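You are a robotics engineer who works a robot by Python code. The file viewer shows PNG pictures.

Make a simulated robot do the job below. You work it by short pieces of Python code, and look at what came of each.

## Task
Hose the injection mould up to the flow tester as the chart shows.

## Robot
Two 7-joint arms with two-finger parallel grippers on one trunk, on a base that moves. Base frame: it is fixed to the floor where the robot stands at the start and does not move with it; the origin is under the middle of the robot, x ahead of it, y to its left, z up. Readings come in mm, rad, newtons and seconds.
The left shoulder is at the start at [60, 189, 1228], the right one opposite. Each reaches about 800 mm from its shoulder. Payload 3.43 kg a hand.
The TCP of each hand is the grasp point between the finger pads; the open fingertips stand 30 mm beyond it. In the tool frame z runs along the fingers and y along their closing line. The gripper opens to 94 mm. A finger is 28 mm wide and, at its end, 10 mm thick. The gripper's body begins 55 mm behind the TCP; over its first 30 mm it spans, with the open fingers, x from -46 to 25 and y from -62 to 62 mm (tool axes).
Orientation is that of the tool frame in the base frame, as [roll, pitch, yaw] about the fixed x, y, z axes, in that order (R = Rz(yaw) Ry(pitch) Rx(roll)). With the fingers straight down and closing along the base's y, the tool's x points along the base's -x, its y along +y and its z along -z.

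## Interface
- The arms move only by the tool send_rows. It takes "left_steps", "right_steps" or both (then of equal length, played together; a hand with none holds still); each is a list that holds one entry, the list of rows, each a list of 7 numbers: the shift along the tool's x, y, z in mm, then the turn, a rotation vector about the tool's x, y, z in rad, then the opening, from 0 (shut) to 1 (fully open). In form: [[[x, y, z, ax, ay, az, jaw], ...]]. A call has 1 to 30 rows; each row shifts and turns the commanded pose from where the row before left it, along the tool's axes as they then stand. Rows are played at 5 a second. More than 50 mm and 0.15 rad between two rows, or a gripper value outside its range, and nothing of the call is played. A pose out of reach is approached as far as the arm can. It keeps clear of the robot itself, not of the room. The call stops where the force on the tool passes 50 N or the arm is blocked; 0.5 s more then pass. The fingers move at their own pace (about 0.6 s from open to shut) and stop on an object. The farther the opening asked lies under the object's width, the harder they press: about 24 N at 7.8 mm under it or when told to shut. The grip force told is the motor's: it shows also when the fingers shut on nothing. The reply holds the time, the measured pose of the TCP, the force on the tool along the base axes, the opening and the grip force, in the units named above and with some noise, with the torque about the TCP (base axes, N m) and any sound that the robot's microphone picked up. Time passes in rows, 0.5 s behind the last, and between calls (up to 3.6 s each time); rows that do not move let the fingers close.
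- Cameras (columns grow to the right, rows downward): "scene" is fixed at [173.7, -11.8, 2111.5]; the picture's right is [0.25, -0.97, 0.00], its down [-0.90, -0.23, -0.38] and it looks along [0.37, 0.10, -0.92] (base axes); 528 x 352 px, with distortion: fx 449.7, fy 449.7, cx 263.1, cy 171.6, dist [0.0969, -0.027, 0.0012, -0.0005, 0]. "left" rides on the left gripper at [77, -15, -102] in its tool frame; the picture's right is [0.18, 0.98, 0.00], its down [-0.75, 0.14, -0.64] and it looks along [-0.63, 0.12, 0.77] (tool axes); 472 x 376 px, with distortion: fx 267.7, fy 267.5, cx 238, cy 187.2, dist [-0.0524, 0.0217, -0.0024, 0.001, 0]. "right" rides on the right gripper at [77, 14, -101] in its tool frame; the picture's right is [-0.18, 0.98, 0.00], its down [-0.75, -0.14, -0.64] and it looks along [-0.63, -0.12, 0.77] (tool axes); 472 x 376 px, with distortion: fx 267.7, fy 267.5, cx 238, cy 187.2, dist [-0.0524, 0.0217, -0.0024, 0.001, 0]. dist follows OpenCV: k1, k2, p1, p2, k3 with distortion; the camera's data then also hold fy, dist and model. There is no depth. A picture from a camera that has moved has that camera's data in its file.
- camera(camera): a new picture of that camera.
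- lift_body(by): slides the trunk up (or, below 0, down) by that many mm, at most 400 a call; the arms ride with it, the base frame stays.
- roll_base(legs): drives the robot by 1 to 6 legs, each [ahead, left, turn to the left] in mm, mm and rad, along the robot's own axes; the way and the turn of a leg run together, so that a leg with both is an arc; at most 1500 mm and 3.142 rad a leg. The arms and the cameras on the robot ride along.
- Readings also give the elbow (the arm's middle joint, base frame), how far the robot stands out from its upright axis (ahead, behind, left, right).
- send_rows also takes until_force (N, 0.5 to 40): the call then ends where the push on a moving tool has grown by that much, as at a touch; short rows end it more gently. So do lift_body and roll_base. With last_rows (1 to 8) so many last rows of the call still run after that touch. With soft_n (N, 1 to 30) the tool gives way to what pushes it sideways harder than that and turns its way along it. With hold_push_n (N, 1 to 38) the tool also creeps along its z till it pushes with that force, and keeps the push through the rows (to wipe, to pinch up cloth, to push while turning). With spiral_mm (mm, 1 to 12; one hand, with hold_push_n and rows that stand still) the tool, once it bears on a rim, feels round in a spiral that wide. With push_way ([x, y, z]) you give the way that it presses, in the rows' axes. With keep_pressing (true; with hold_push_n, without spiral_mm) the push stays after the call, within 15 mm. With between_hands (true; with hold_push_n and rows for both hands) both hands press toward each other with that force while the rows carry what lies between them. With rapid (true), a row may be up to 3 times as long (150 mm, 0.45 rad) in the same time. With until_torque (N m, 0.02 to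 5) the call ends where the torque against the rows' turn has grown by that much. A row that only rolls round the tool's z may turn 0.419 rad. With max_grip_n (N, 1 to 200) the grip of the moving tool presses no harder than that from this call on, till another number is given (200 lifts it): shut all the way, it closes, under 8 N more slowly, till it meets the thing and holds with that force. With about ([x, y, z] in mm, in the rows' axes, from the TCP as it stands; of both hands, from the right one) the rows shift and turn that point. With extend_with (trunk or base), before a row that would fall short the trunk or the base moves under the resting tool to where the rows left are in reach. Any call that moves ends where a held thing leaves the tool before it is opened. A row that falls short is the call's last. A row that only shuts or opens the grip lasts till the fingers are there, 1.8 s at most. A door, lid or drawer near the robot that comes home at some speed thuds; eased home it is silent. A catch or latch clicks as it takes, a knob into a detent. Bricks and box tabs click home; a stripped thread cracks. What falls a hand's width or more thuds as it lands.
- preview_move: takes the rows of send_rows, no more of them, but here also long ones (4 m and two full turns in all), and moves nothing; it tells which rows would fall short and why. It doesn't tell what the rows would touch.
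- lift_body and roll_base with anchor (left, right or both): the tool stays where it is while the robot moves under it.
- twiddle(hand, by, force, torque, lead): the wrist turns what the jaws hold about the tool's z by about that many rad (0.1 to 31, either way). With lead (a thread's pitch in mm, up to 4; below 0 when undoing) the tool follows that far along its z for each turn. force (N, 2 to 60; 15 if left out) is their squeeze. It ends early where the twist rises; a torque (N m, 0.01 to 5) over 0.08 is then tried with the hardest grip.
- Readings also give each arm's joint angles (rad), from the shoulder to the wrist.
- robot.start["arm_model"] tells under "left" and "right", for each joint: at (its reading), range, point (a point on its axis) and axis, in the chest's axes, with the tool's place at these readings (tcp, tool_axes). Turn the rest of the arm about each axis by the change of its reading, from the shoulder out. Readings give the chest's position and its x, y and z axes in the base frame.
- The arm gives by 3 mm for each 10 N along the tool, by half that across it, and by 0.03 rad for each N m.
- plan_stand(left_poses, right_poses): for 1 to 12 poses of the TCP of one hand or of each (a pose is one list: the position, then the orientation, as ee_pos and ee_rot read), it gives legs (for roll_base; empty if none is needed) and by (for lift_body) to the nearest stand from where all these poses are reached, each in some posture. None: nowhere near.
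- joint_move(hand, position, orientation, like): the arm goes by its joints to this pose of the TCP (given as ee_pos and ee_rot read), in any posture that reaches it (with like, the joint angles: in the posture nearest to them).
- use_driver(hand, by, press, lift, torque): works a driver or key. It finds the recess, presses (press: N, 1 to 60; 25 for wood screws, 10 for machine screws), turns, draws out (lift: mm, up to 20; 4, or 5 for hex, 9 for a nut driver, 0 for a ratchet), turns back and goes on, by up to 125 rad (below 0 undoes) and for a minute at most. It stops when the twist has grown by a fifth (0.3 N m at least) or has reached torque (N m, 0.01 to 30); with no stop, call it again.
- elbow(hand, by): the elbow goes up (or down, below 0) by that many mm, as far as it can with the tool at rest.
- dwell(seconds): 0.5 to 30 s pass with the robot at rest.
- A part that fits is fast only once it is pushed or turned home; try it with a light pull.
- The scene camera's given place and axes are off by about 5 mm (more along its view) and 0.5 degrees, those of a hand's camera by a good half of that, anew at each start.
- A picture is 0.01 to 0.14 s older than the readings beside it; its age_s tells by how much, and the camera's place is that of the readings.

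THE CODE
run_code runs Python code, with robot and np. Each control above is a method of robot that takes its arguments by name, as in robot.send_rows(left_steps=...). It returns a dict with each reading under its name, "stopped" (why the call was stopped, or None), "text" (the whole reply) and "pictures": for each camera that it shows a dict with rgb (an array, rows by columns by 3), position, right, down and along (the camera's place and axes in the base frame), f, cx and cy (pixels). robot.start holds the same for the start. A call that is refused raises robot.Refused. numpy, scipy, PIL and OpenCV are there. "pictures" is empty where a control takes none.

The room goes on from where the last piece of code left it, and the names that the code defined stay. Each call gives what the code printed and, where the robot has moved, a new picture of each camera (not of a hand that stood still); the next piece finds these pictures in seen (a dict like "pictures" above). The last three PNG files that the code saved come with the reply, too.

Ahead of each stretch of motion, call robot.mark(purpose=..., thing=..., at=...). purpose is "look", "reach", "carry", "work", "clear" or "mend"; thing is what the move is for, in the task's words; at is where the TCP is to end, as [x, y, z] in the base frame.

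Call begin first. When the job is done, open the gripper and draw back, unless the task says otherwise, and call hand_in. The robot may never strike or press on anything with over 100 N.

Request:
begin()

```text
The code runs in /workdir/runs/start0.
t: 0.0
left_ee_pos: [323.0, 433.0, 1129.7]
left_ee_rot: [-3.14, -0.002, 3.142]
left_ft_force: [-1.2, -0.1, -0.3]
left_wrist_torque: [-0.03, 0.02, -0.05]
left_grip_width: 94.1
left_finger_force: 0.2
left_joint angles: [0.75, 0.356, 0.03, 2.004, 0.0, 0.75, -0.75]
left_elbow: [168.4, 287.7, 1513.2]
right_ee_pos: [331.0, -113.0, 1043.8]
right_ee_rot: [-3.139, -0.001, -3.141]
right_ft_force: [-0.1, 0.1, 0.0]
right_wrist_torque: [0.03, 0.02, 0.0]
right_grip_width: 93.9
right_finger_force: 0.0
right_joint angles: [-0.271, 0.204, 0.431, 2.152, 0.0, 0.354, 0.271]
right_elbow: [207.6, -150.8, 1490.4]
trunk travel left (down, up): [-800.0, 190.0]
robot x, y, heading: [-0.4, -1.2, -0.004]
stands out: [380.0, 230.0, 495.0, 268.0]
chest position: [1.2, 1.0, 1227.6]
chest axes: [[1.0, 0.0, -0.001], [0.0, 1.0, -0.0009], [0.001, 0.0009, 1.0]]
at 0 s; pictures: scene, right, left
```

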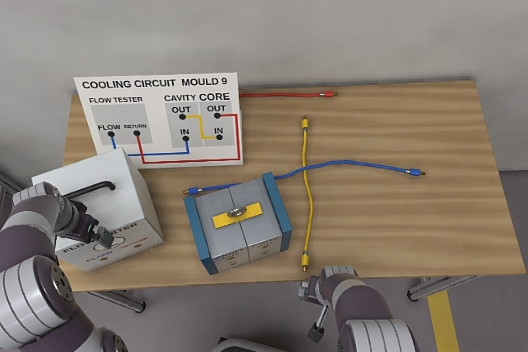

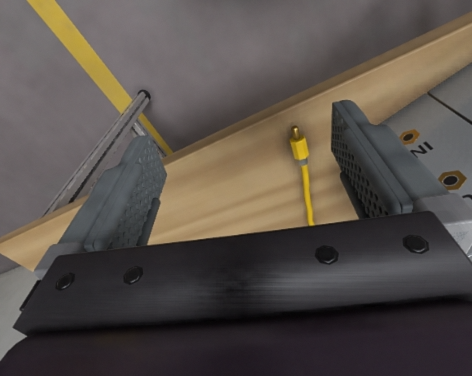

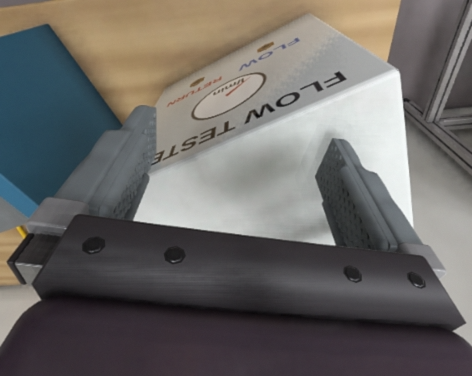

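```python
from PIL import Image
import cv2, json
s=robot.start
print([k for k in s.keys()])
P=s['pictures']
for k,v in P.items():
    print(k,{a:(b if a!='rgb' else b.shape) for a,b in v.items()})
print(s['arm_model'])
def up(rgb,box,k,name):
    x0,y0,x1,y1=box
    im=Image.fromarray(rgb[y0:y1,x0:x1]).resize(((x1-x0)*k,(y1-y0)*k),Image.BICUBIC); im.save(name)
up(P['scene']['rgb'],(0,40,528,320),3,'a.png')
up(P['scene']['rgb'],(60,60,260,180),6,'b.png')
up(P['scene']['rgb'],(160,150,360,300),6,'c.png')
```

```text
['stopped', 'text', 't', 'left_ee_pos', 'left_ee_rot', 'left_ft_force', 'left_wrist_torque', 'left_grip_width', 'left_finger_force', 'left_joint angles', 'left_elbow', 'right_ee_pos', 'right_ee_rot', 'right_ft_force', 'right_wrist_torque', 'right_grip_width', 'right_finger_force', 'right_joint angles', 'right_elbow', 'trunk travel left (down, up)', 'robot x, y, heading', 'stands out', 'chest position', 'chest axes', 'pictures', 'arm_model']
scene {'position': array([ 173.7,  -11.8, 2111.5]), 'right': array([ 0.2521, -0.9677,  0.    ]), 'down': array([-0.895 , -0.2331, -0.3802]), 'along': array([ 0.3679,  0.0958, -0.9249]), 'f': 449.7, 'cx': 263.1, 'cy': 171.6, 'fy': 449.7, 'dist': array([ 0.0969, -0.027 ,  0.0012, -0.0005,  0.    ]), 'model': 'radial', 'age_s': 0.039, 'rgb': (352, 528, 3)}
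right {'position': array([ 253.2,  -99.1, 1145.7]), 'right': array([ 1.851e-01,  9.827e-01, -8.000e-04]), 'down': array([ 0.7539, -0.1414,  0.6415]), 'along': array([ 0.6303, -0.1194, -0.7671]), 'f': 267.7, 'cx': 238.0, 'cy': 187.2, 'fy': 267.5, 'dist': array([-0.0524,  0.0217, -0.0024,  0.001 ,  0.    ]), 'model': 'radial', 'age_s': 0.02, 'rgb': (376, 472, 3)}
left {'position': array([ 246.1,  417.6, 1232.3]), 'right': array([-1.838e-01,  9.830e-01,  1.000e-04]), 'down': array([0.7537, 0.1408, 0.642 ]), 'along': array([ 0.631 ,  0.1181, -0.7667]), 'f': 267.7, 'cx': 238.0, 'cy': 187.2, 'fy': 267.5, 'dist': array([-0.0524,  0.0217, -0.0024,  0.001 ,  0.    ]), 'model': 'radial', 'age_s': 0.037, 'rgb': (376, 472, 3)}
{'left': {'at': [0.74997, 0.35622, 0.03037, 2.00399, 0.0, 0.75119, -0.74997], 'range': [[-2.25147, 2.25147], [-0.31416, 2.70526], [-0.45379, 1.65806], [0.03491, 2.56563], [-2.86234, 2.86234], [-2.00713, 0.95993], [-3.00197, 3.00197]], 'point': [[58.8, 187.8, -99.4], [58.7, 187.7, 0.6], [99.1, 225.3, 149.5], [166.2, 287.9, 283.6], [228.0, 345.5, 244.1], [320.0, 431.2, 109.9], [320.1, 431.2, 39.9]], 'axis': [[-0.001, -0.0009, 1.0], [-0.6816, 0.7317, -0.0001], [-0.6816, 0.7317, -0.0001], [-0.6816, 0.7317, -0.0001], [-0.5001, -0.4658, 0.73], [-0.6816, 0.7317, 0.0], [-0.001, -0.0009, 1.0]], 'slides': [False, False, False, False, False, False, False], 'tcp': [320.2, 431.3, -95.1], 'tool_axes': [[-1.0, 0.0, -0.001], [0.0, 1.0, 0.0009], [0.001, 0.0009, -1.0]]}, 'right': {'at': [-0.27122, 0.20368, 0.43179, 2.15286, -0.00017, 0.35343, 0.27122], 'range': [[-2.25147, 2.25147], [-0.31416, 2.70526], [-0.45379, 1.65806], [0.03491, 2.56563], [-2.86234, 2.86234], [-2.00713, 0.95993], [-3.00197, 3.00197]], 'point': [[58.8, -189.8, -99.7], [58.7, -189.9, 0.3], [89.5, -181.5, 155.8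], [207.0, -148.8, 263.2], [267.3, -132.0, 194.0], [328.8, -114.8, 21.6], [328.9, -114.8, -48.4]], 'axis': [[0.001, 0.0009, -1.0], [-0.268, 0.9634, 0.0006], [-0.268, 0.9634, 0.0006], [-0.268, 0.9634, 0.0006], [0.3344, 0.0936, -0.9378], [-0.268, 0.9634, 0.0005], [0.001, 0.0008, -1.0]], 'slides': [False, False, False, False, False, False, False], 'tcp': [329.0, -114.6, -183.4], 'tool_axes': [[-1.0, -0.0002, -0.001], [-0.0002, 1.0, 0.0008], [0.001, 0.0008, -1.0]]}}
at 0 s; pictures: a.png, b.png, c.png
```

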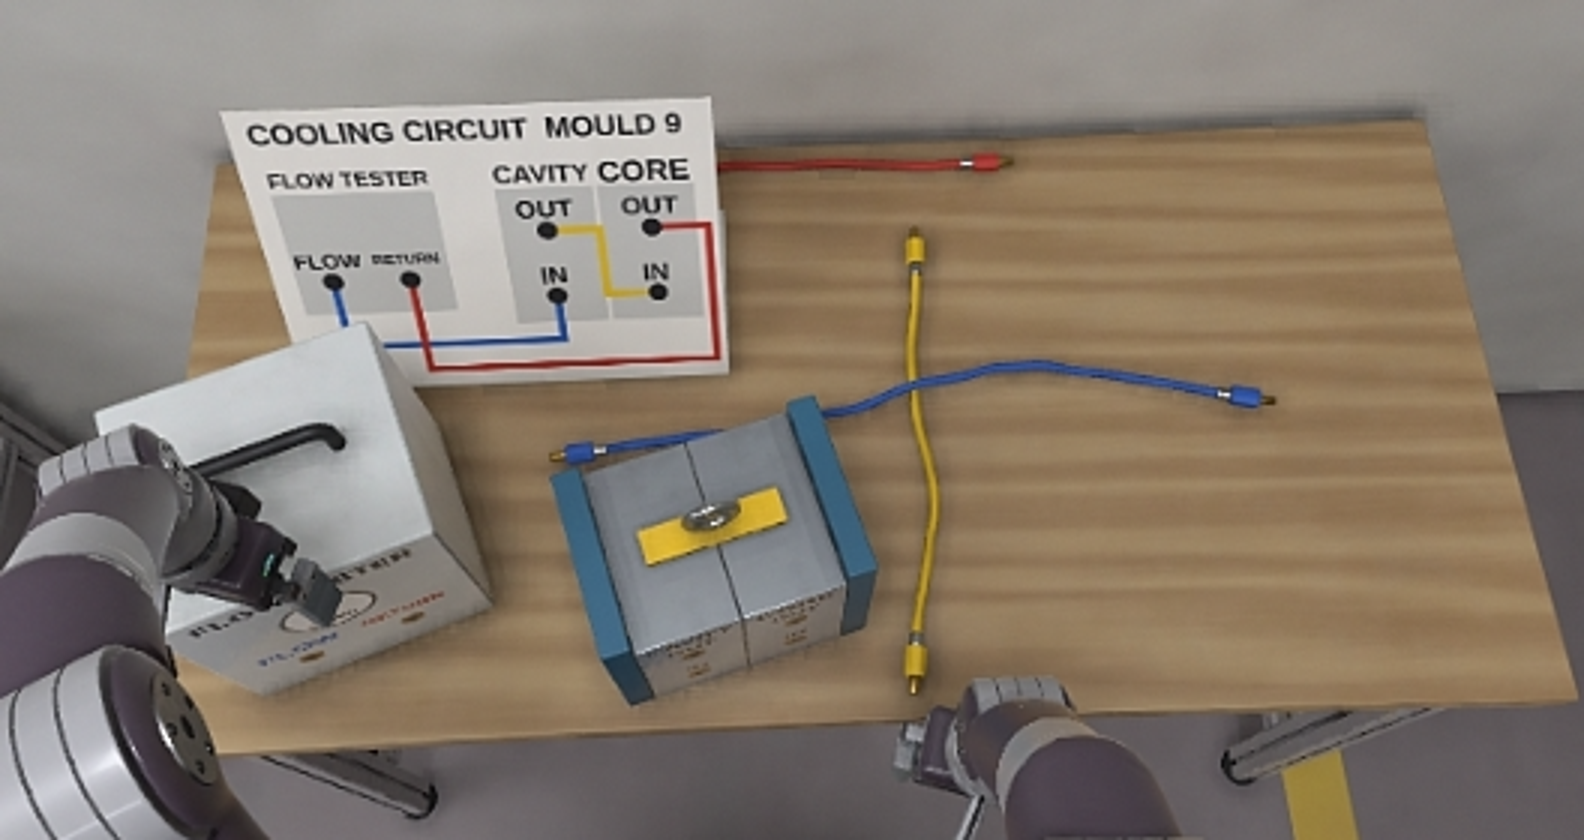

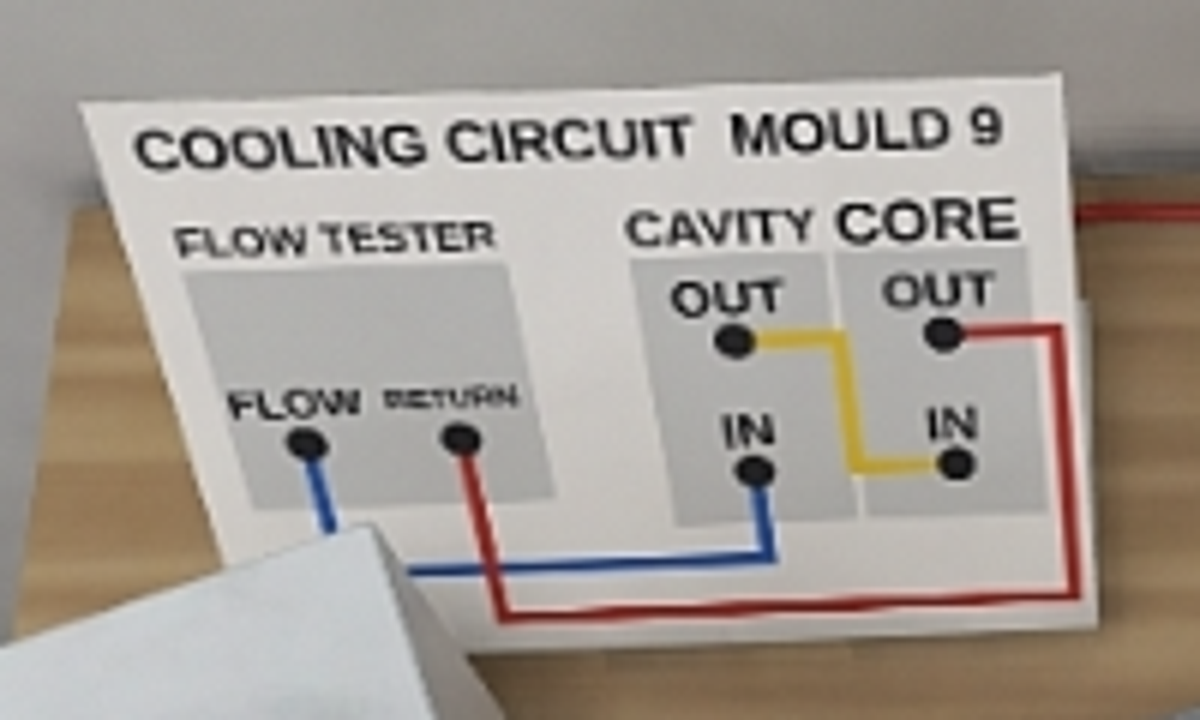

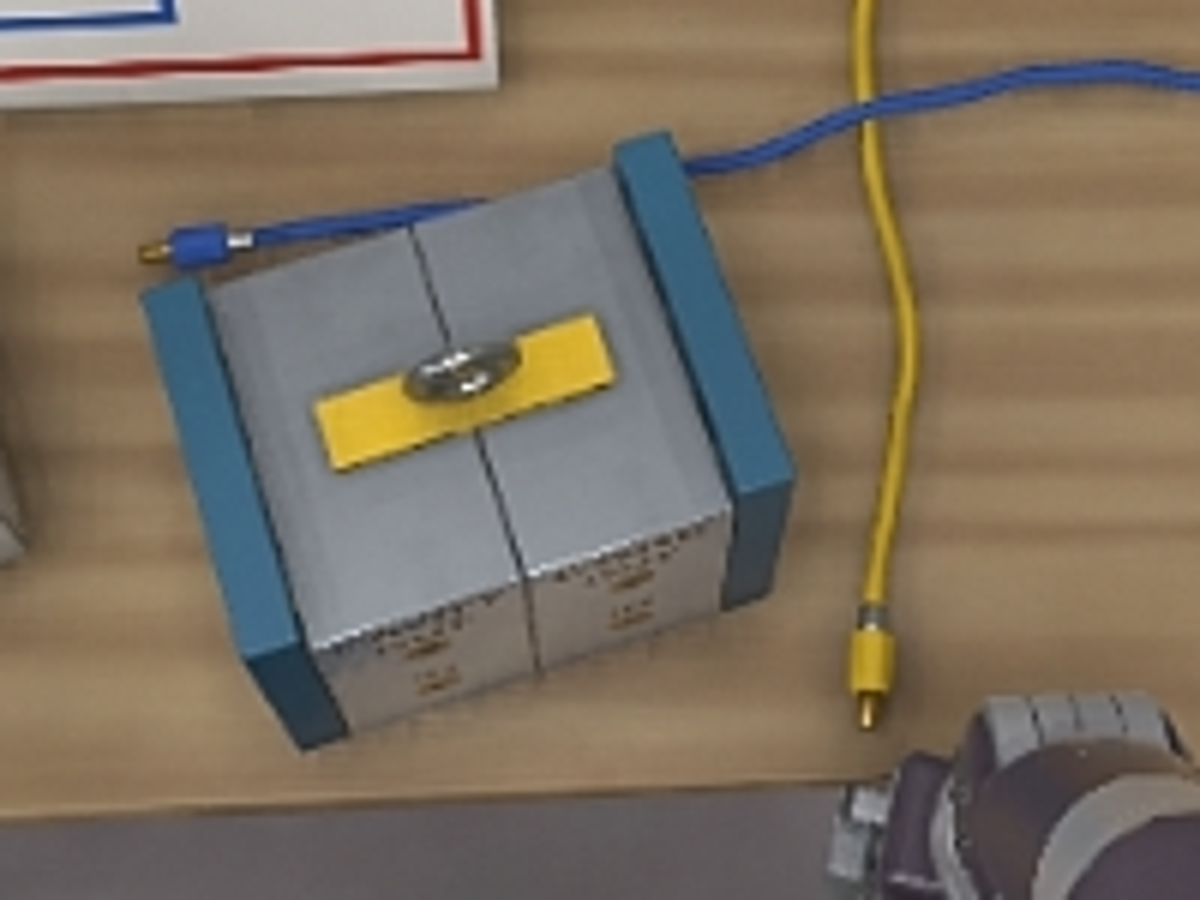

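```python
from scipy.spatial.transform import Rotation as Rot
def Kof(c): return np.array([[c['f'],0,c['cx']],[0,c.get('fy',c['f']),c['cy']],[0,0,1.]])
def Rof(c):
    M=np.array([c['right'],c['down'],c['along']]); u,_,vt=np.linalg.svd(M); return u@vt
def ray(c,uv):
    p=cv2.undistortPointsIter(np.array([[uv]],float),Kof(c),np.array(c['dist'],float),None,None,(3,50,1e-9))[0,0]
    d=Rof(c).T@np.array([p[0],p[1],1.]); return d/np.linalg.norm(d)
def onz(c,uv,z):
    d=ray(c,uv); o=np.array(c['position']); return o+d*(z-o[2])/d[2]
def proj(c,X):
    X=np.atleast_2d(np.array(X,float)); Y=(X-np.array(c['position']))@Rof(c).T
    return cv2.projectPoints(Y,np.zeros(3),np.zeros(3),Kof(c),np.array(c['dist'],float))[0][:,0].squeeze()
def tri(obs):
    A=np.zeros((3,3));b=np.zeros(3)
    for c,uv in obs:
        d=ray(c,uv);M=np.eye(3)-np.outer(d,d);A+=M;b+=M@np.array(c['position'])
    X=np.linalg.solve(A,b)
    return X,[np.round(proj(c,X)-np.array(uv),1) for c,uv in obs]
def crop(c,box,k,name,grid=10):
    rgb=c['rgb'] if isinstance(c,dict) else c
    x0,y0,x1,y1=box
    im=np.array(Image.fromarray(rgb[y0:y1,x0:x1]).resize(((x1-x0)*k,(y1-y0)*k),Image.BICUBIC)).copy()
    if grid:
        for x in range((x0//grid+1)*grid,x1,grid):
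            X=int((x-x0+.5)*k); cv2.line(im,(X,0),(X,8),(255,0,0),1); cv2.putText(im,str(x),(X-12,20),0,.38,(255,0,0),1)
        for y in range((y0//grid+1)*grid,y1,grid):
            Y=int((y-y0+.5)*k); cv2.line(im,(0,Y),(8,Y),(255,0,0),1); cv2.putText(im,str(y),(10,Y+4),0,.38,(255,0,0),1)
    Image.fromarray(im).save(name)
np.set_printoptions(precision=2,suppress=True,linewidth=150)
crop(P['right'],(260,60,472,240),6,'a.png')
crop(P['left'],(130,0,420,190),5,'b.png')
crop(P['scene'],(20,130,180,280),8,'c.png')
```

```text
at 0 s; pictures: a.png, b.png, c.png
```

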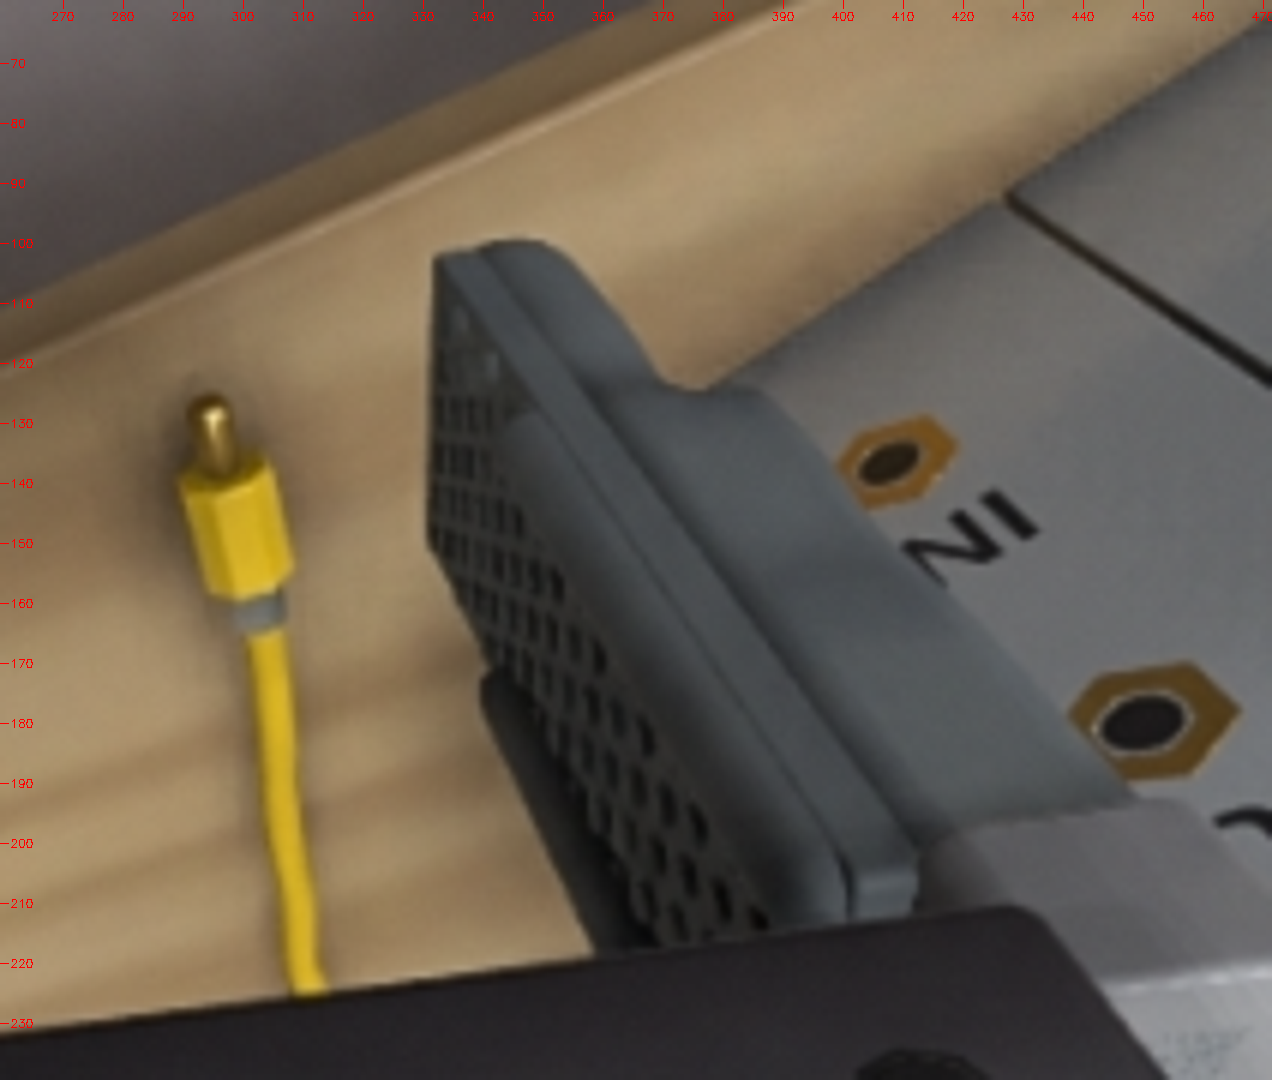

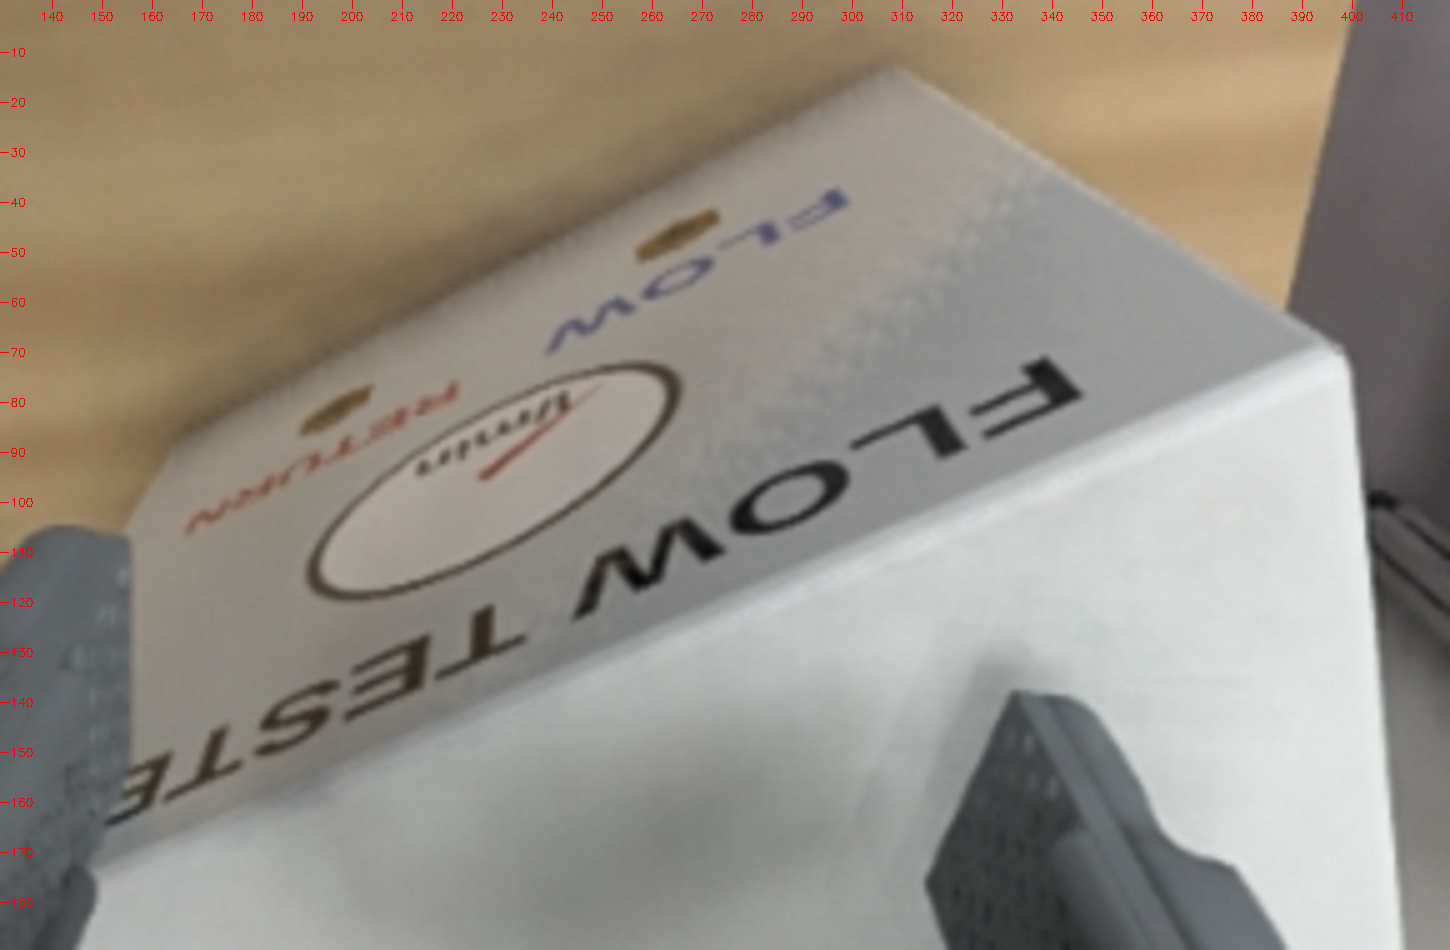

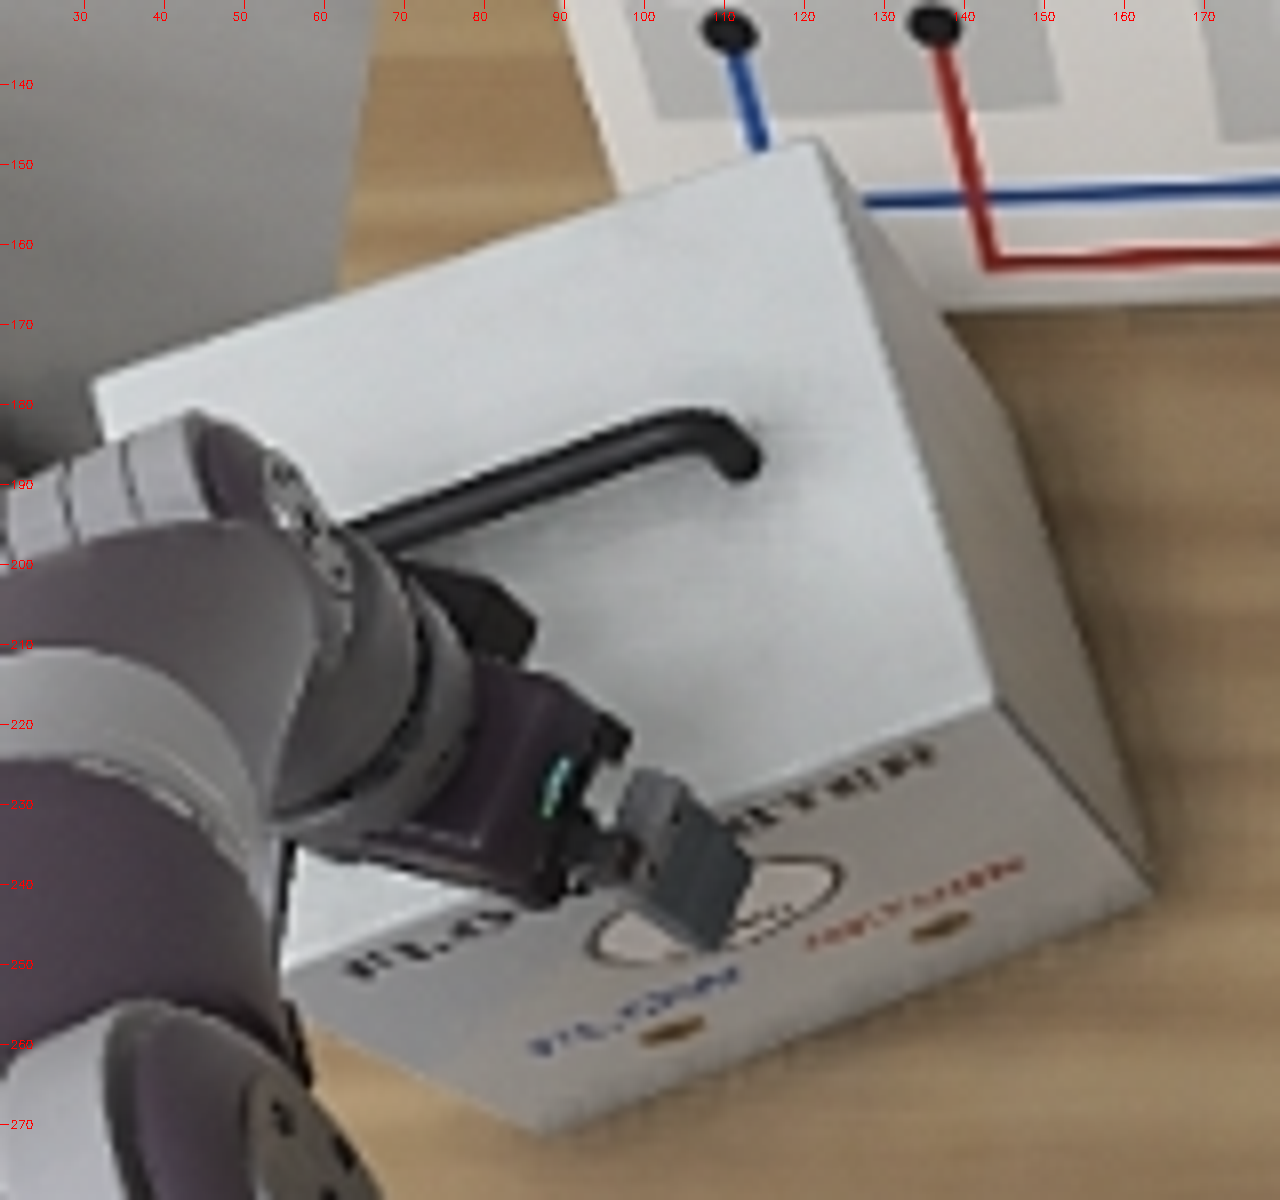

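```python
S,R_,L=P['scene'],P['right'],P['left']
pts={'FLOW':[(S,(103.5,258.4)),(L,(265,46.8))],'RET':[(S,(137.2,245.3)),(L,(196.7,81.7))],
'coreIN':[(S,(264.8,252.7)),(R_,(407.7,136.6))],'coreOUT':[(S,(264.8,245.8)),(R_,(450,180))],
'ytip':[(S,(304,270.2)),(R_,(294.5,127))],'ybody':[(S,(304.8,259.7)),(R_,(299,148))],
'tester bl':[(S,(87,271.3)),(L,(308.5,12.5))],'tester br':[(S,(164,241.5)),(L,(164,89))],
'tester tl':[(S,(54,251)),(L,(398,70))],
'seam bottom':[(S,(249.3,262.5)),(R_,(427,92))]}
for k,v in pts.items(): print(k,*tri(v))
crop(S,(170,160,330,290),8,'a.png')
crop(S,(230,80,440,200),6,'b.png')
```

```text
FLOW [307.55 459.35 907.11] [array([ 0. , -0.5]), array([-0.1, -1.2])]
RET [361.76 388.09 902.85] [array([-0. , -0.2]), array([-0.2, -0.5])]
coreIN [426.25  51.66 894.83] [array([-0.9,  0.7]), array([-2.1,  2.3])]
coreOUT [427.76  52.68 968.6 ] [array([-1.1,  0.7]), array([-3.2,  2.8])]
ytip [417.56 -62.42 848.35] [array([-1.1,  0.2]), array([-2.1,  1.5])]
ybody [445.83 -58.53 852.24] [array([-0.9,  0.2]), array([-1.8,  1.1])]
tester bl [270.71 509.19 852.67] [array([ 0.2, -0.5]), array([ 0.4, -1.4])]
tester br [399.24 337.5  848.31] [array([-0.1, -0.4]), array([-0.3, -0.8])]
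tester tl [ 271.02  493.34 1106.63] [array([-1.6,  1.1]), array([-8.1,  5.7])]
seam bottom [398.53  87.67 852.92] [array([-0.4,  0.5]), array([-1.1,  1.6])]
at 0 s; pictures: a.png, b.png
```

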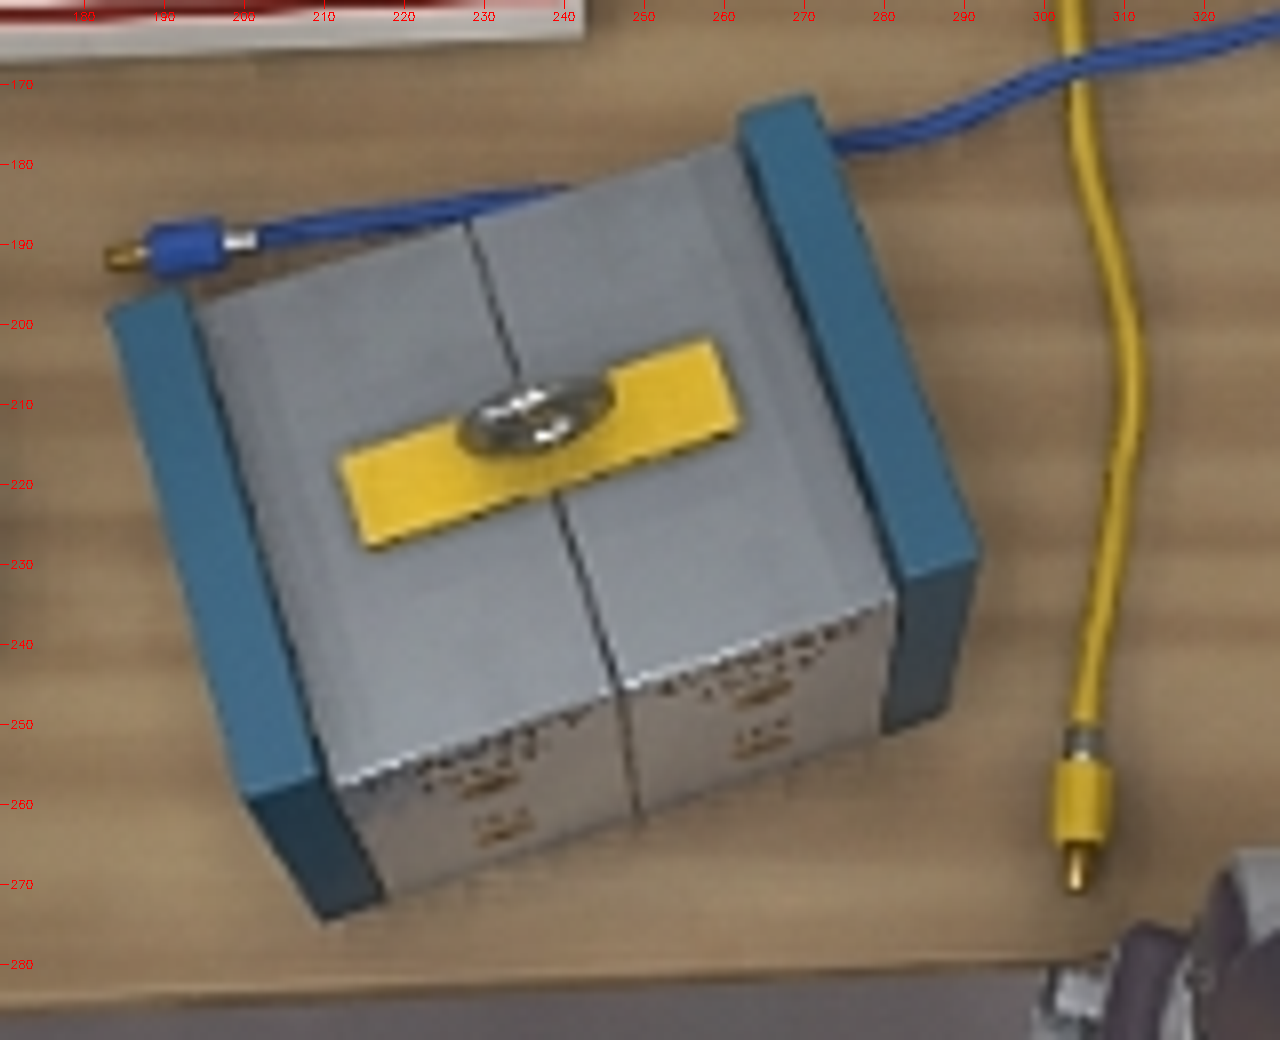

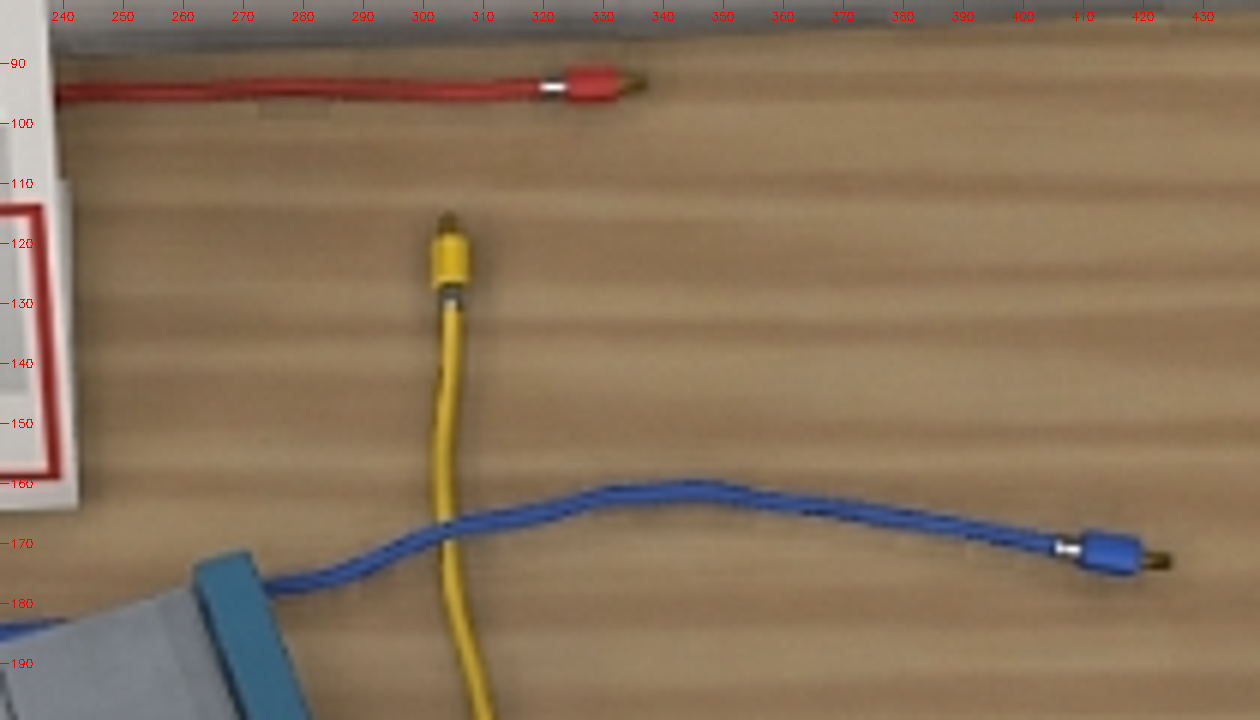

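```python
ZT=846
for k,uv in {'blueL tip':(183,191.8),'blueL bodyF':(187.5,191),'blueL bodyB':(197,190.2),'blueR tip':(424.5,173),'blueR F':(419.5,172.3),'blueR B':(409.5,171.2),
 'yN tip':(304,271),'yN F':(304.3,265),'yN B':(305,254),'yF tip':(304.3,115),'yF F':(304.4,118.5),'yF B':(304.6,127),
 'redR tip':(337.3,93.5),'redR F':(332.3,93.6),'redR B':(323.7,93.8),'red hid':(239,95.5),'cross':(303.7,167.3),'blue mid':(345,161.5),'b2':(273,177.5),'b3':(240,183.5)}.items():
    print(k,onz(S,uv,ZT+9))
for k,uv in {'table fl':(75,250+40),'table f1':(170,285.5),'table f2':(310,280),'table fr':(526,273),'table br':(474,80),'table bl':(73,95),'mould fl':(210,274.5),'mould fl in':(217.5,272),'mould fr':(287.5,248.5),'mould fr in':(280,251.5),'seam':(249.3,262.5),'chart br':(242.5,164),'chart b2':(138,168.5),'chart r back':(241,109.5),'tester bl':(87,271.3),'tester br':(164,241.5),'tester back r':(146,181)}.items():
    print(k,onz(S,uv,ZT))
def top(uvb,uvt):
    b=onz(S,uvb,ZT); 
    zs=np.arange(ZT,1400,1.); e=[np.linalg.norm(proj(S,[b[0],b[1],z])-uvt) for z in zs]; i=np.argmin(e); return b,zs[i],e[i]
print('mould',top((210,274.5),(200,259)),top((287.5,248.5),(292,229)),top((249.3,262.5),(247,245.5)))
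print('tester',top((164,241.5),(144,216.5)))
for k,uv in {'m bl':(183,199),'m br':(271,171.5),'m fl':(200,259),'m fr':(292,229)}.items(): print(k,onz(S,uv,1040))
for k,uv in {'t bl':(31,177),'t br':(121.5,147),'t fr':(144,216.5)}.items(): print(k,onz(S,uv,1085))
crop(S,(40,50,280,200),5,'a.png')
```

```text
blueL tip [551.43 331.24 855.  ]
blueL bodyF [557.12 319.22 855.  ]
blueL bodyB [566.53 292.9  855.  ]
blueR tip [ 790.76 -348.73  855.  ]
blueR F [ 789.32 -334.31  855.  ]
blueR B [ 785.46 -305.46  855.  ]
yN tip [415.53 -65.28 855.  ]
yN F [431.7  -62.57 855.  ]
yN B [461.92 -57.91 855.  ]
yF tip [894.87  40.66 855.  ]
yF F [882.63  37.58 855.  ]
yF B [853.2   30.31 855.  ]
redR tip [998.63 -45.13 855.  ]
redR F [994.29 -29.6  855.  ]
redR B [986.69  -2.87 855.  ]
red hid [911.7  261.03 855.  ]
cross [718.19   2.86 855.  ]
blue mid [ 768.47 -114.19  855.  ]
b2 [662.48  84.77 855.  ]
b3 [618.95 175.47 855.  ]
table fl [216.4  522.39 846.  ]
table f1 [287.96 280.48 846.  ]
table f2 [397.74 -86.83 846.  ]
table fr [ 569.98 -643.88  846.  ]
table br [1161.03 -461.89  846.  ]
table bl [780.91 776.53 846.  ]
mould fl [342.68 183.81 846.  ]
mould fl in [354.28 165.76 846.  ]
mould fr [466.59  -6.99 846.  ]
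mould fr in [452.94  11.55 846.  ]
seam [401.37  87.36 846.  ]
chart br [685.56 186.72 846.  ]
chart b2 [591.57 488.5  846.  ]
chart r back [868.41 242.66 846.  ]
tester bl [269.76 511.98 846.  ]
tester br [398.57 337.57 846.  ]
tester back r [559.3  451.22 846.  ]
mould (array([342.68, 183.81, 846.  ]), np.float64(1059.0), np.float64(0.19668513206060664)) (array([466.59,  -6.99, 846.  ]), np.float64(1056.0), np.float64(0.16297756367384586)) (array([401.37,  87.36, 846.  ]), np.float64(1052.0), np.float64(0.13795214953856033))
tester (array([398.57, 337.57, 846.  ]), np.float64(1087.0), np.float64(1.0696534344748936))
m bl [ 477.64  274.62 1040.  ]
m br [ 605.34   79.59 1040.  ]
m fl [ 345.34  187.56 1040.  ]
m fr [ 471.06   -7.31 1040.  ]
t bl [ 428.43  630.07 1085.  ]
t br [ 557.3  453.9 1085. ]
t fr [ 400.99  336.91 1085.  ]
at 0 s; pictures: a.png
```

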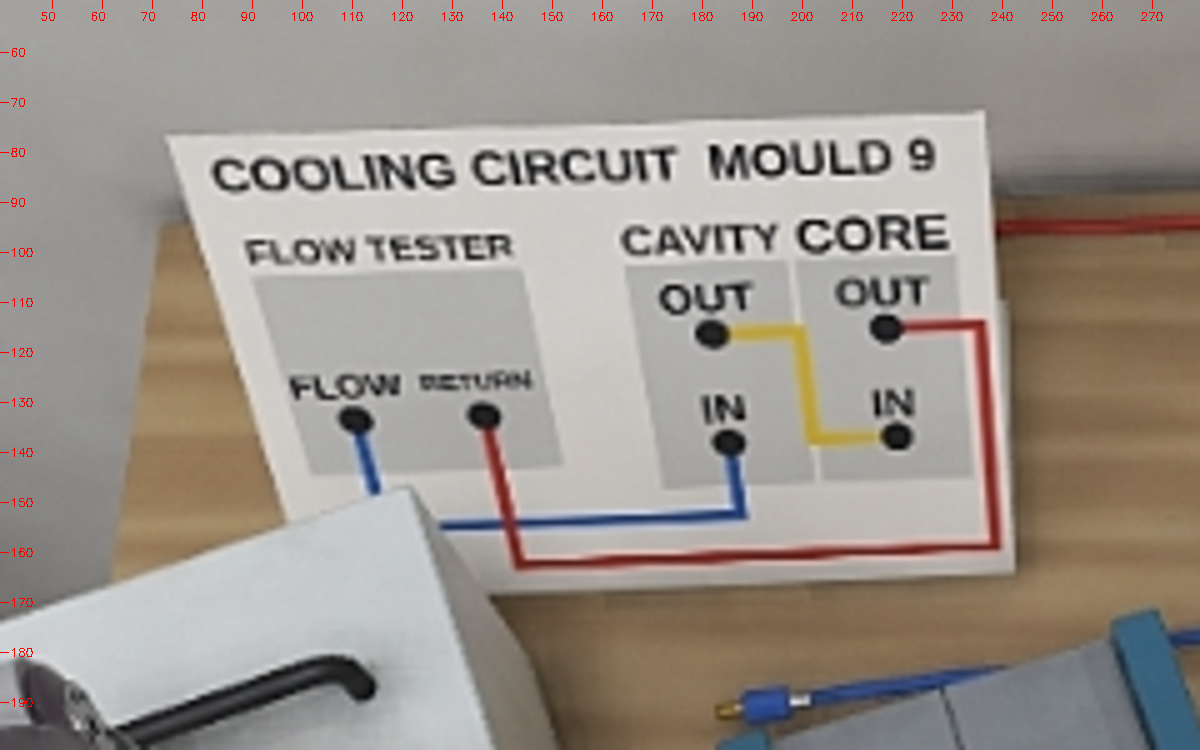

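```python
def Rm(rpy): return Rot.from_euler('xyz',rpy).as_matrix()
def rpy(R): return Rot.from_matrix(R).as_euler('xyz')
def pose(r,h): return np.array(r[h+'_ee_pos'],float),Rm(r[h+'_ee_rot'])
def toolR(yaw,th):
    yaw=np.radians(yaw);th=np.radians(th);f=np.array([np.cos(yaw),np.sin(yaw),0]);k=np.array([0,0,1.])
    z=f*np.sin(th)-k*np.cos(th);x=-f*np.cos(th)-k*np.sin(th);return np.array([x,np.cross(z,x),z]).T
p,R=pose(s,'right')
def onplane(c,uv,p0,n):
    d=ray(c,uv);o=np.array(c['position']);return o+d*np.dot(p0-o,n)/np.dot(d,n)
for uv in [(332,102.5),(331,150),(341,171),(401,202),(359,218)]:
    print(uv,R.T@(onplane(R_,uv,p+R[:,1]*47,R[:,1])-p))
for uv in [(156,135),(165,178),(158,195),(103,205)]:
    print(uv,R.T@(onplane(R_,uv,p-R[:,1]*47,R[:,1])-p))
crop(R_,(0,100,240,340),5,'a.png')
for uv in [(143,308),(413,295),(497,131),(528,130)]: print(uv,onz(S,uv,0))
for uv in [(218,342),(235,338),(290,351)]: print(uv,onz(S,uv,250),onz(S,uv,1300))
def pl(p,R): return [float(x) for x in list(p)+list(rpy(R))]
for name,h,P0,yaw in [('red','right',(990,-16,880),-74),('redL','left',(990,-16,880),-74),('blueR','right',(787,-320,880),-82),('blueL','left',(562,306,880),110),('yF','left',(868,34,880),14),('yN','right',(447,-60,880),189)]:
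  for th in (30,):
    try:
        r=robot.plan_stand(**{h+'_poses':[pl(P0,toolR(yaw,th))]}); print(name,th,r['text'])
    except Exception as e: print(name,e)
```

```text
(332, 102.5) [22.73 47.   15.42]
(331, 150) [-2.31 47.   14.31]
(341, 171) [-2.82 47.   -3.01]
(401, 202) [ 23.33  47.   -51.44]
(359, 218) [ -7.41  47.   -28.54]
(156, 135) [ 12.04 -47.    36.19]
(165, 178) [-10.16 -47.    23.53]
(158, 195) [ -8.98 -47.     6.97]
(103, 205) [ 21.34 -47.   -32.15]
(143, 308) [243.91 558.86   0.  ]
(413, 295) [ 603.72 -596.14    0.  ]
(497, 131) [1536.8  -901.62    0.  ]
(528, 130) [ 1580.   -1048.84     0.  ]
(218, 342) [189.4  170.34 250.  ] [ 180.54   67.6  1300.  ]
(235, 338) [218.91 111.32 250.  ] [ 193.41   41.87 1300.  ]
(290, 351) [ 228.01 -103.29  250.  ] [ 197.38  -51.69 1300.  ]
red 30 legs: [[375.0, 150.0, 0.0], [0.0, 0.0, 0.524]]
by: 100.0
redL 30 legs: [[525.0, -300.0, 0.0], [0.0, 0.0, 0.262]]
by: -100.0
blueR 30 legs: [[225.0, -75.0, 0.0], [0.0, 0.0, 0.262]]
by: 0.0
blueL 30 legs: [[75.0, 0.0, 0.0]]
by: -100.0
yF 30 legs: [[225.0, -225.0, 0.0], [0.0, 0.0, -0.262]]
by: 0.0
yN 30 legs: [[150.0, 0.0, 0.0]]
by: 0.0
at 0 s; pictures: scene, a.png
```

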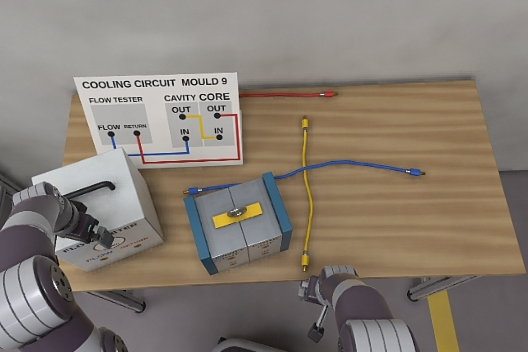

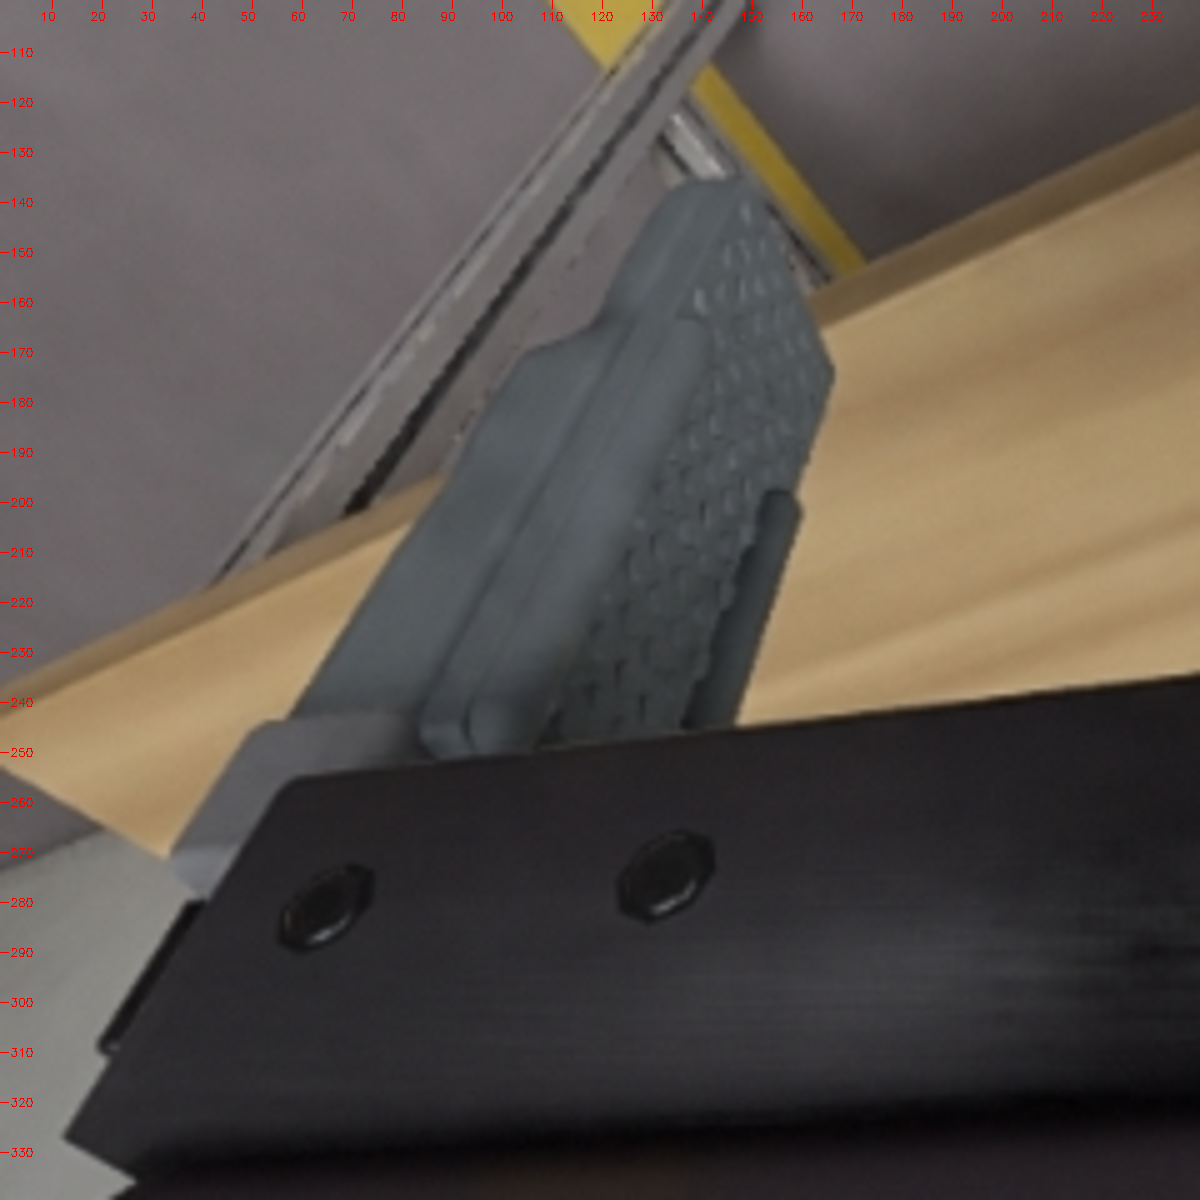

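```python
nT=np.array([np.cos(np.radians(17)),np.sin(np.radians(17)),0]); lT=np.array([-nT[1],nT[0],0])
for h,lat in (('right',-450),):
  for d in (700,800,850,900,950,1000,1050,1100,1200):
    P0=nT*d+lT*lat+[0,0,950]
    try:
        r=robot.plan_stand(**{h+'_poses':[pl(P0,toolR(17,0))]})
        lg=r.get('legs')
        print(d,P0,r['text'].replace('\n',' '), None if not lg else (np.dot(lg[0][:2],nT[:2]),np.dot(lg[0][:2],lT[:2])))
    except Exception as e: print(d,e)
```

```text
700 [ 800.98 -225.68  950.  ] legs: [[225.0, -75.0, 0.0], [0.0, 0.0, 0.262]] by: 0.0 (np.float64(193.2406922374777), np.float64(-137.50649025984345))
800 [ 896.61 -196.44  950.  ] legs: [[450.0, -150.0, 0.0]] by: 100.0 (np.float64(386.4813844749554), np.float64(-275.0129805196869))
850 [ 944.43 -181.82  950.  ] legs: [[450.0, 0.0, 0.0], [0.0, 0.0, 0.262]] by: 100.0 (np.float64(430.33714018336593), np.float64(-131.56726712523155))
900 [ 992.24 -167.2   950.  ] legs: [[450.0, 0.0, 0.0], [0.0, 0.0, 0.262]] by: 100.0 (np.float64(430.33714018336593), np.float64(-131.56726712523155))
950 [1040.06 -152.58  950.  ] legs: [[450.0, -150.0, 0.0], [0.0, 0.0, 0.524]] by: 100.0 (np.float64(386.4813844749554), np.float64(-275.0129805196869))
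1000 [1087.87 -137.97  950.  ] legs: [[450.0, -150.0, 0.0], [0.0, 0.0, 0.524]] by: 100.0 (np.float64(386.4813844749554), np.float64(-275.0129805196869))
1050 [1135.69 -123.35  950.  ] legs: None by: None None
1100 [1183.5  -108.73  950.  ] legs: None by: None None
1200 [1279.13  -79.49  950.  ] legs: None by: None None
at 0 s; pictures: scene
```

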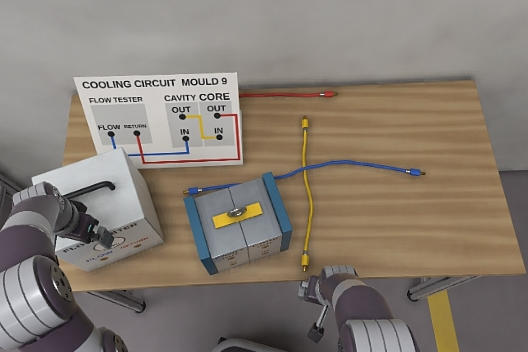

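```python
for h in ('right','left'):
    p,R=pose(s,h);c=P[h]
    print(h,'cam in tool',R.T@(c['position']-p), (Rof(c)@R).round(4).tolist())
    for q in [(14,47,30),(-14,47,30),(14,-47,30),(-14,-47,30)]: print(q,proj(c,p+R@np.array(q,float)))
AM=s['arm_model']
def fk(h,q,allp=False):
    m=AM[h];Rr=np.eye(3);t=np.zeros(3);pts=[];axs=[]
    for i in range(7):
        a=np.array(m['axis'][i]);a=a/np.linalg.norm(a);p0=np.array(m['point'][i])
        pts.append(Rr@p0+t);axs.append(Rr@a)
        Ri=cv2.Rodrigues(a*(q[i]-m['at'][i]))[0]
        t=t+Rr@(p0-Ri@p0);Rr=Rr@Ri
    T=Rr@np.array(m['tcp'])+t;RT=Rr@np.array(m['tool_axes']).T
    return (T,RT,np.array(pts),np.array(axs)) if allp else (T,RT)
LIM=np.array(AM['left']['range'])
def chest(st):
    x,y,hd,z=st; return np.array([x,y,z]),Rot.from_euler('z',hd,degrees=True).as_matrix()
def ik(h,p,R,st,q0,it=60):
    c,Rc=chest(st);pt=Rc.T@(np.array(p)-c);Rt=Rc.T@R;q=np.array(q0,float)
    mid=LIM.mean(1);half=(LIM[:,1]-LIM[:,0])/2
    for k in range(it):
        T,RT,pts,axs=fk(h,q,True)
        e=np.r_[(pt-T)/200,cv2.Rodrigues(Rt@RT.T)[0][:,0]]
        J=np.vstack([np.cross(axs,T-pts).T/200,axs.T])
        u=(q-mid)/half
        g=-0.08*u**5*half
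        free=np.ones(7)
        for _ in range(3):
            Jf=J*free;Ji=Jf.T@np.linalg.inv(Jf@Jf.T+2e-3*np.eye(6))
            dq=Ji@e+((np.eye(7)-np.linalg.pinv(Jf)@Jf)@(g*free))*(k<it-8)
            bad=((q+dq>LIM[:,1])&(q>LIM[:,1]-1e-3))|((q+dq<LIM[:,0])&(q<LIM[:,0]+1e-3))
            if not (bad&(free>0)).any(): break
            free[bad]=0
        m=np.abs(dq).max()
        if m>.25:dq*=.25/m
        q=np.clip(q+dq,LIM[:,0],LIM[:,1])
        if m<2e-3: break
    T,RT=fk(h,q)
    return q,np.linalg.norm(pt-T),np.linalg.norm(cv2.Rodrigues(Rt@RT.T)[0])
Q0={h:np.array(s[h+'_joint angles']) for h in ('left','right')}
for h in Q0: print(fk(h,Q0[h]))
print(ik('right',(500,-200,900),toolR(0,30),(0,0,0,1228),Q0['right']))
crop(P['right'],(300,85,380,185),10,'a.png');crop(P['right'],(110,120,190,220),10,'b.png')
```

```text
right cam in tool [  77.89   13.68 -101.86] [[-0.1857, 0.9826, -0.0019], [-0.7532, -0.1436, -0.6419], [-0.631, -0.1178, 0.7668]]
(14, 47, 30) [323.78 107.32]
(-14, 47, 30) [323.12 152.45]
(14, -47, 30) [152.1  137.38]
(-14, -47, 30) [169.33 176.39]
left cam in tool [  77.11  -15.53 -102.42] [[0.1834, 0.983, -0.0013], [-0.7524, 0.1395, -0.6437], [-0.6326, 0.119, 0.7653]]
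(14, 47, 30) [327.03 135.18]
(-14, 47, 30) [309.53 174.39]
(14, -47, 30) [155.65 105.78]
(-14, -47, 30) [156.03 151.02]
(array([320.45, 431.55, -94.91]), array([[-1., -0.,  0.],
       [ 0.,  1.,  0.],
       [-0.,  0., -1.]]))
(array([ 329.47, -114.52, -183.18]), array([[-1., -0.,  0.],
       [-0.,  1.,  0.],
       [-0.,  0., -1.]]))
(array([ 0.03,  0.55,  1.01,  1.35, -0.05, -0.29,  0.02]), np.float64(0.0002503708721755868), np.float64(0.0))
at 0 s; pictures: a.png, b.png
```

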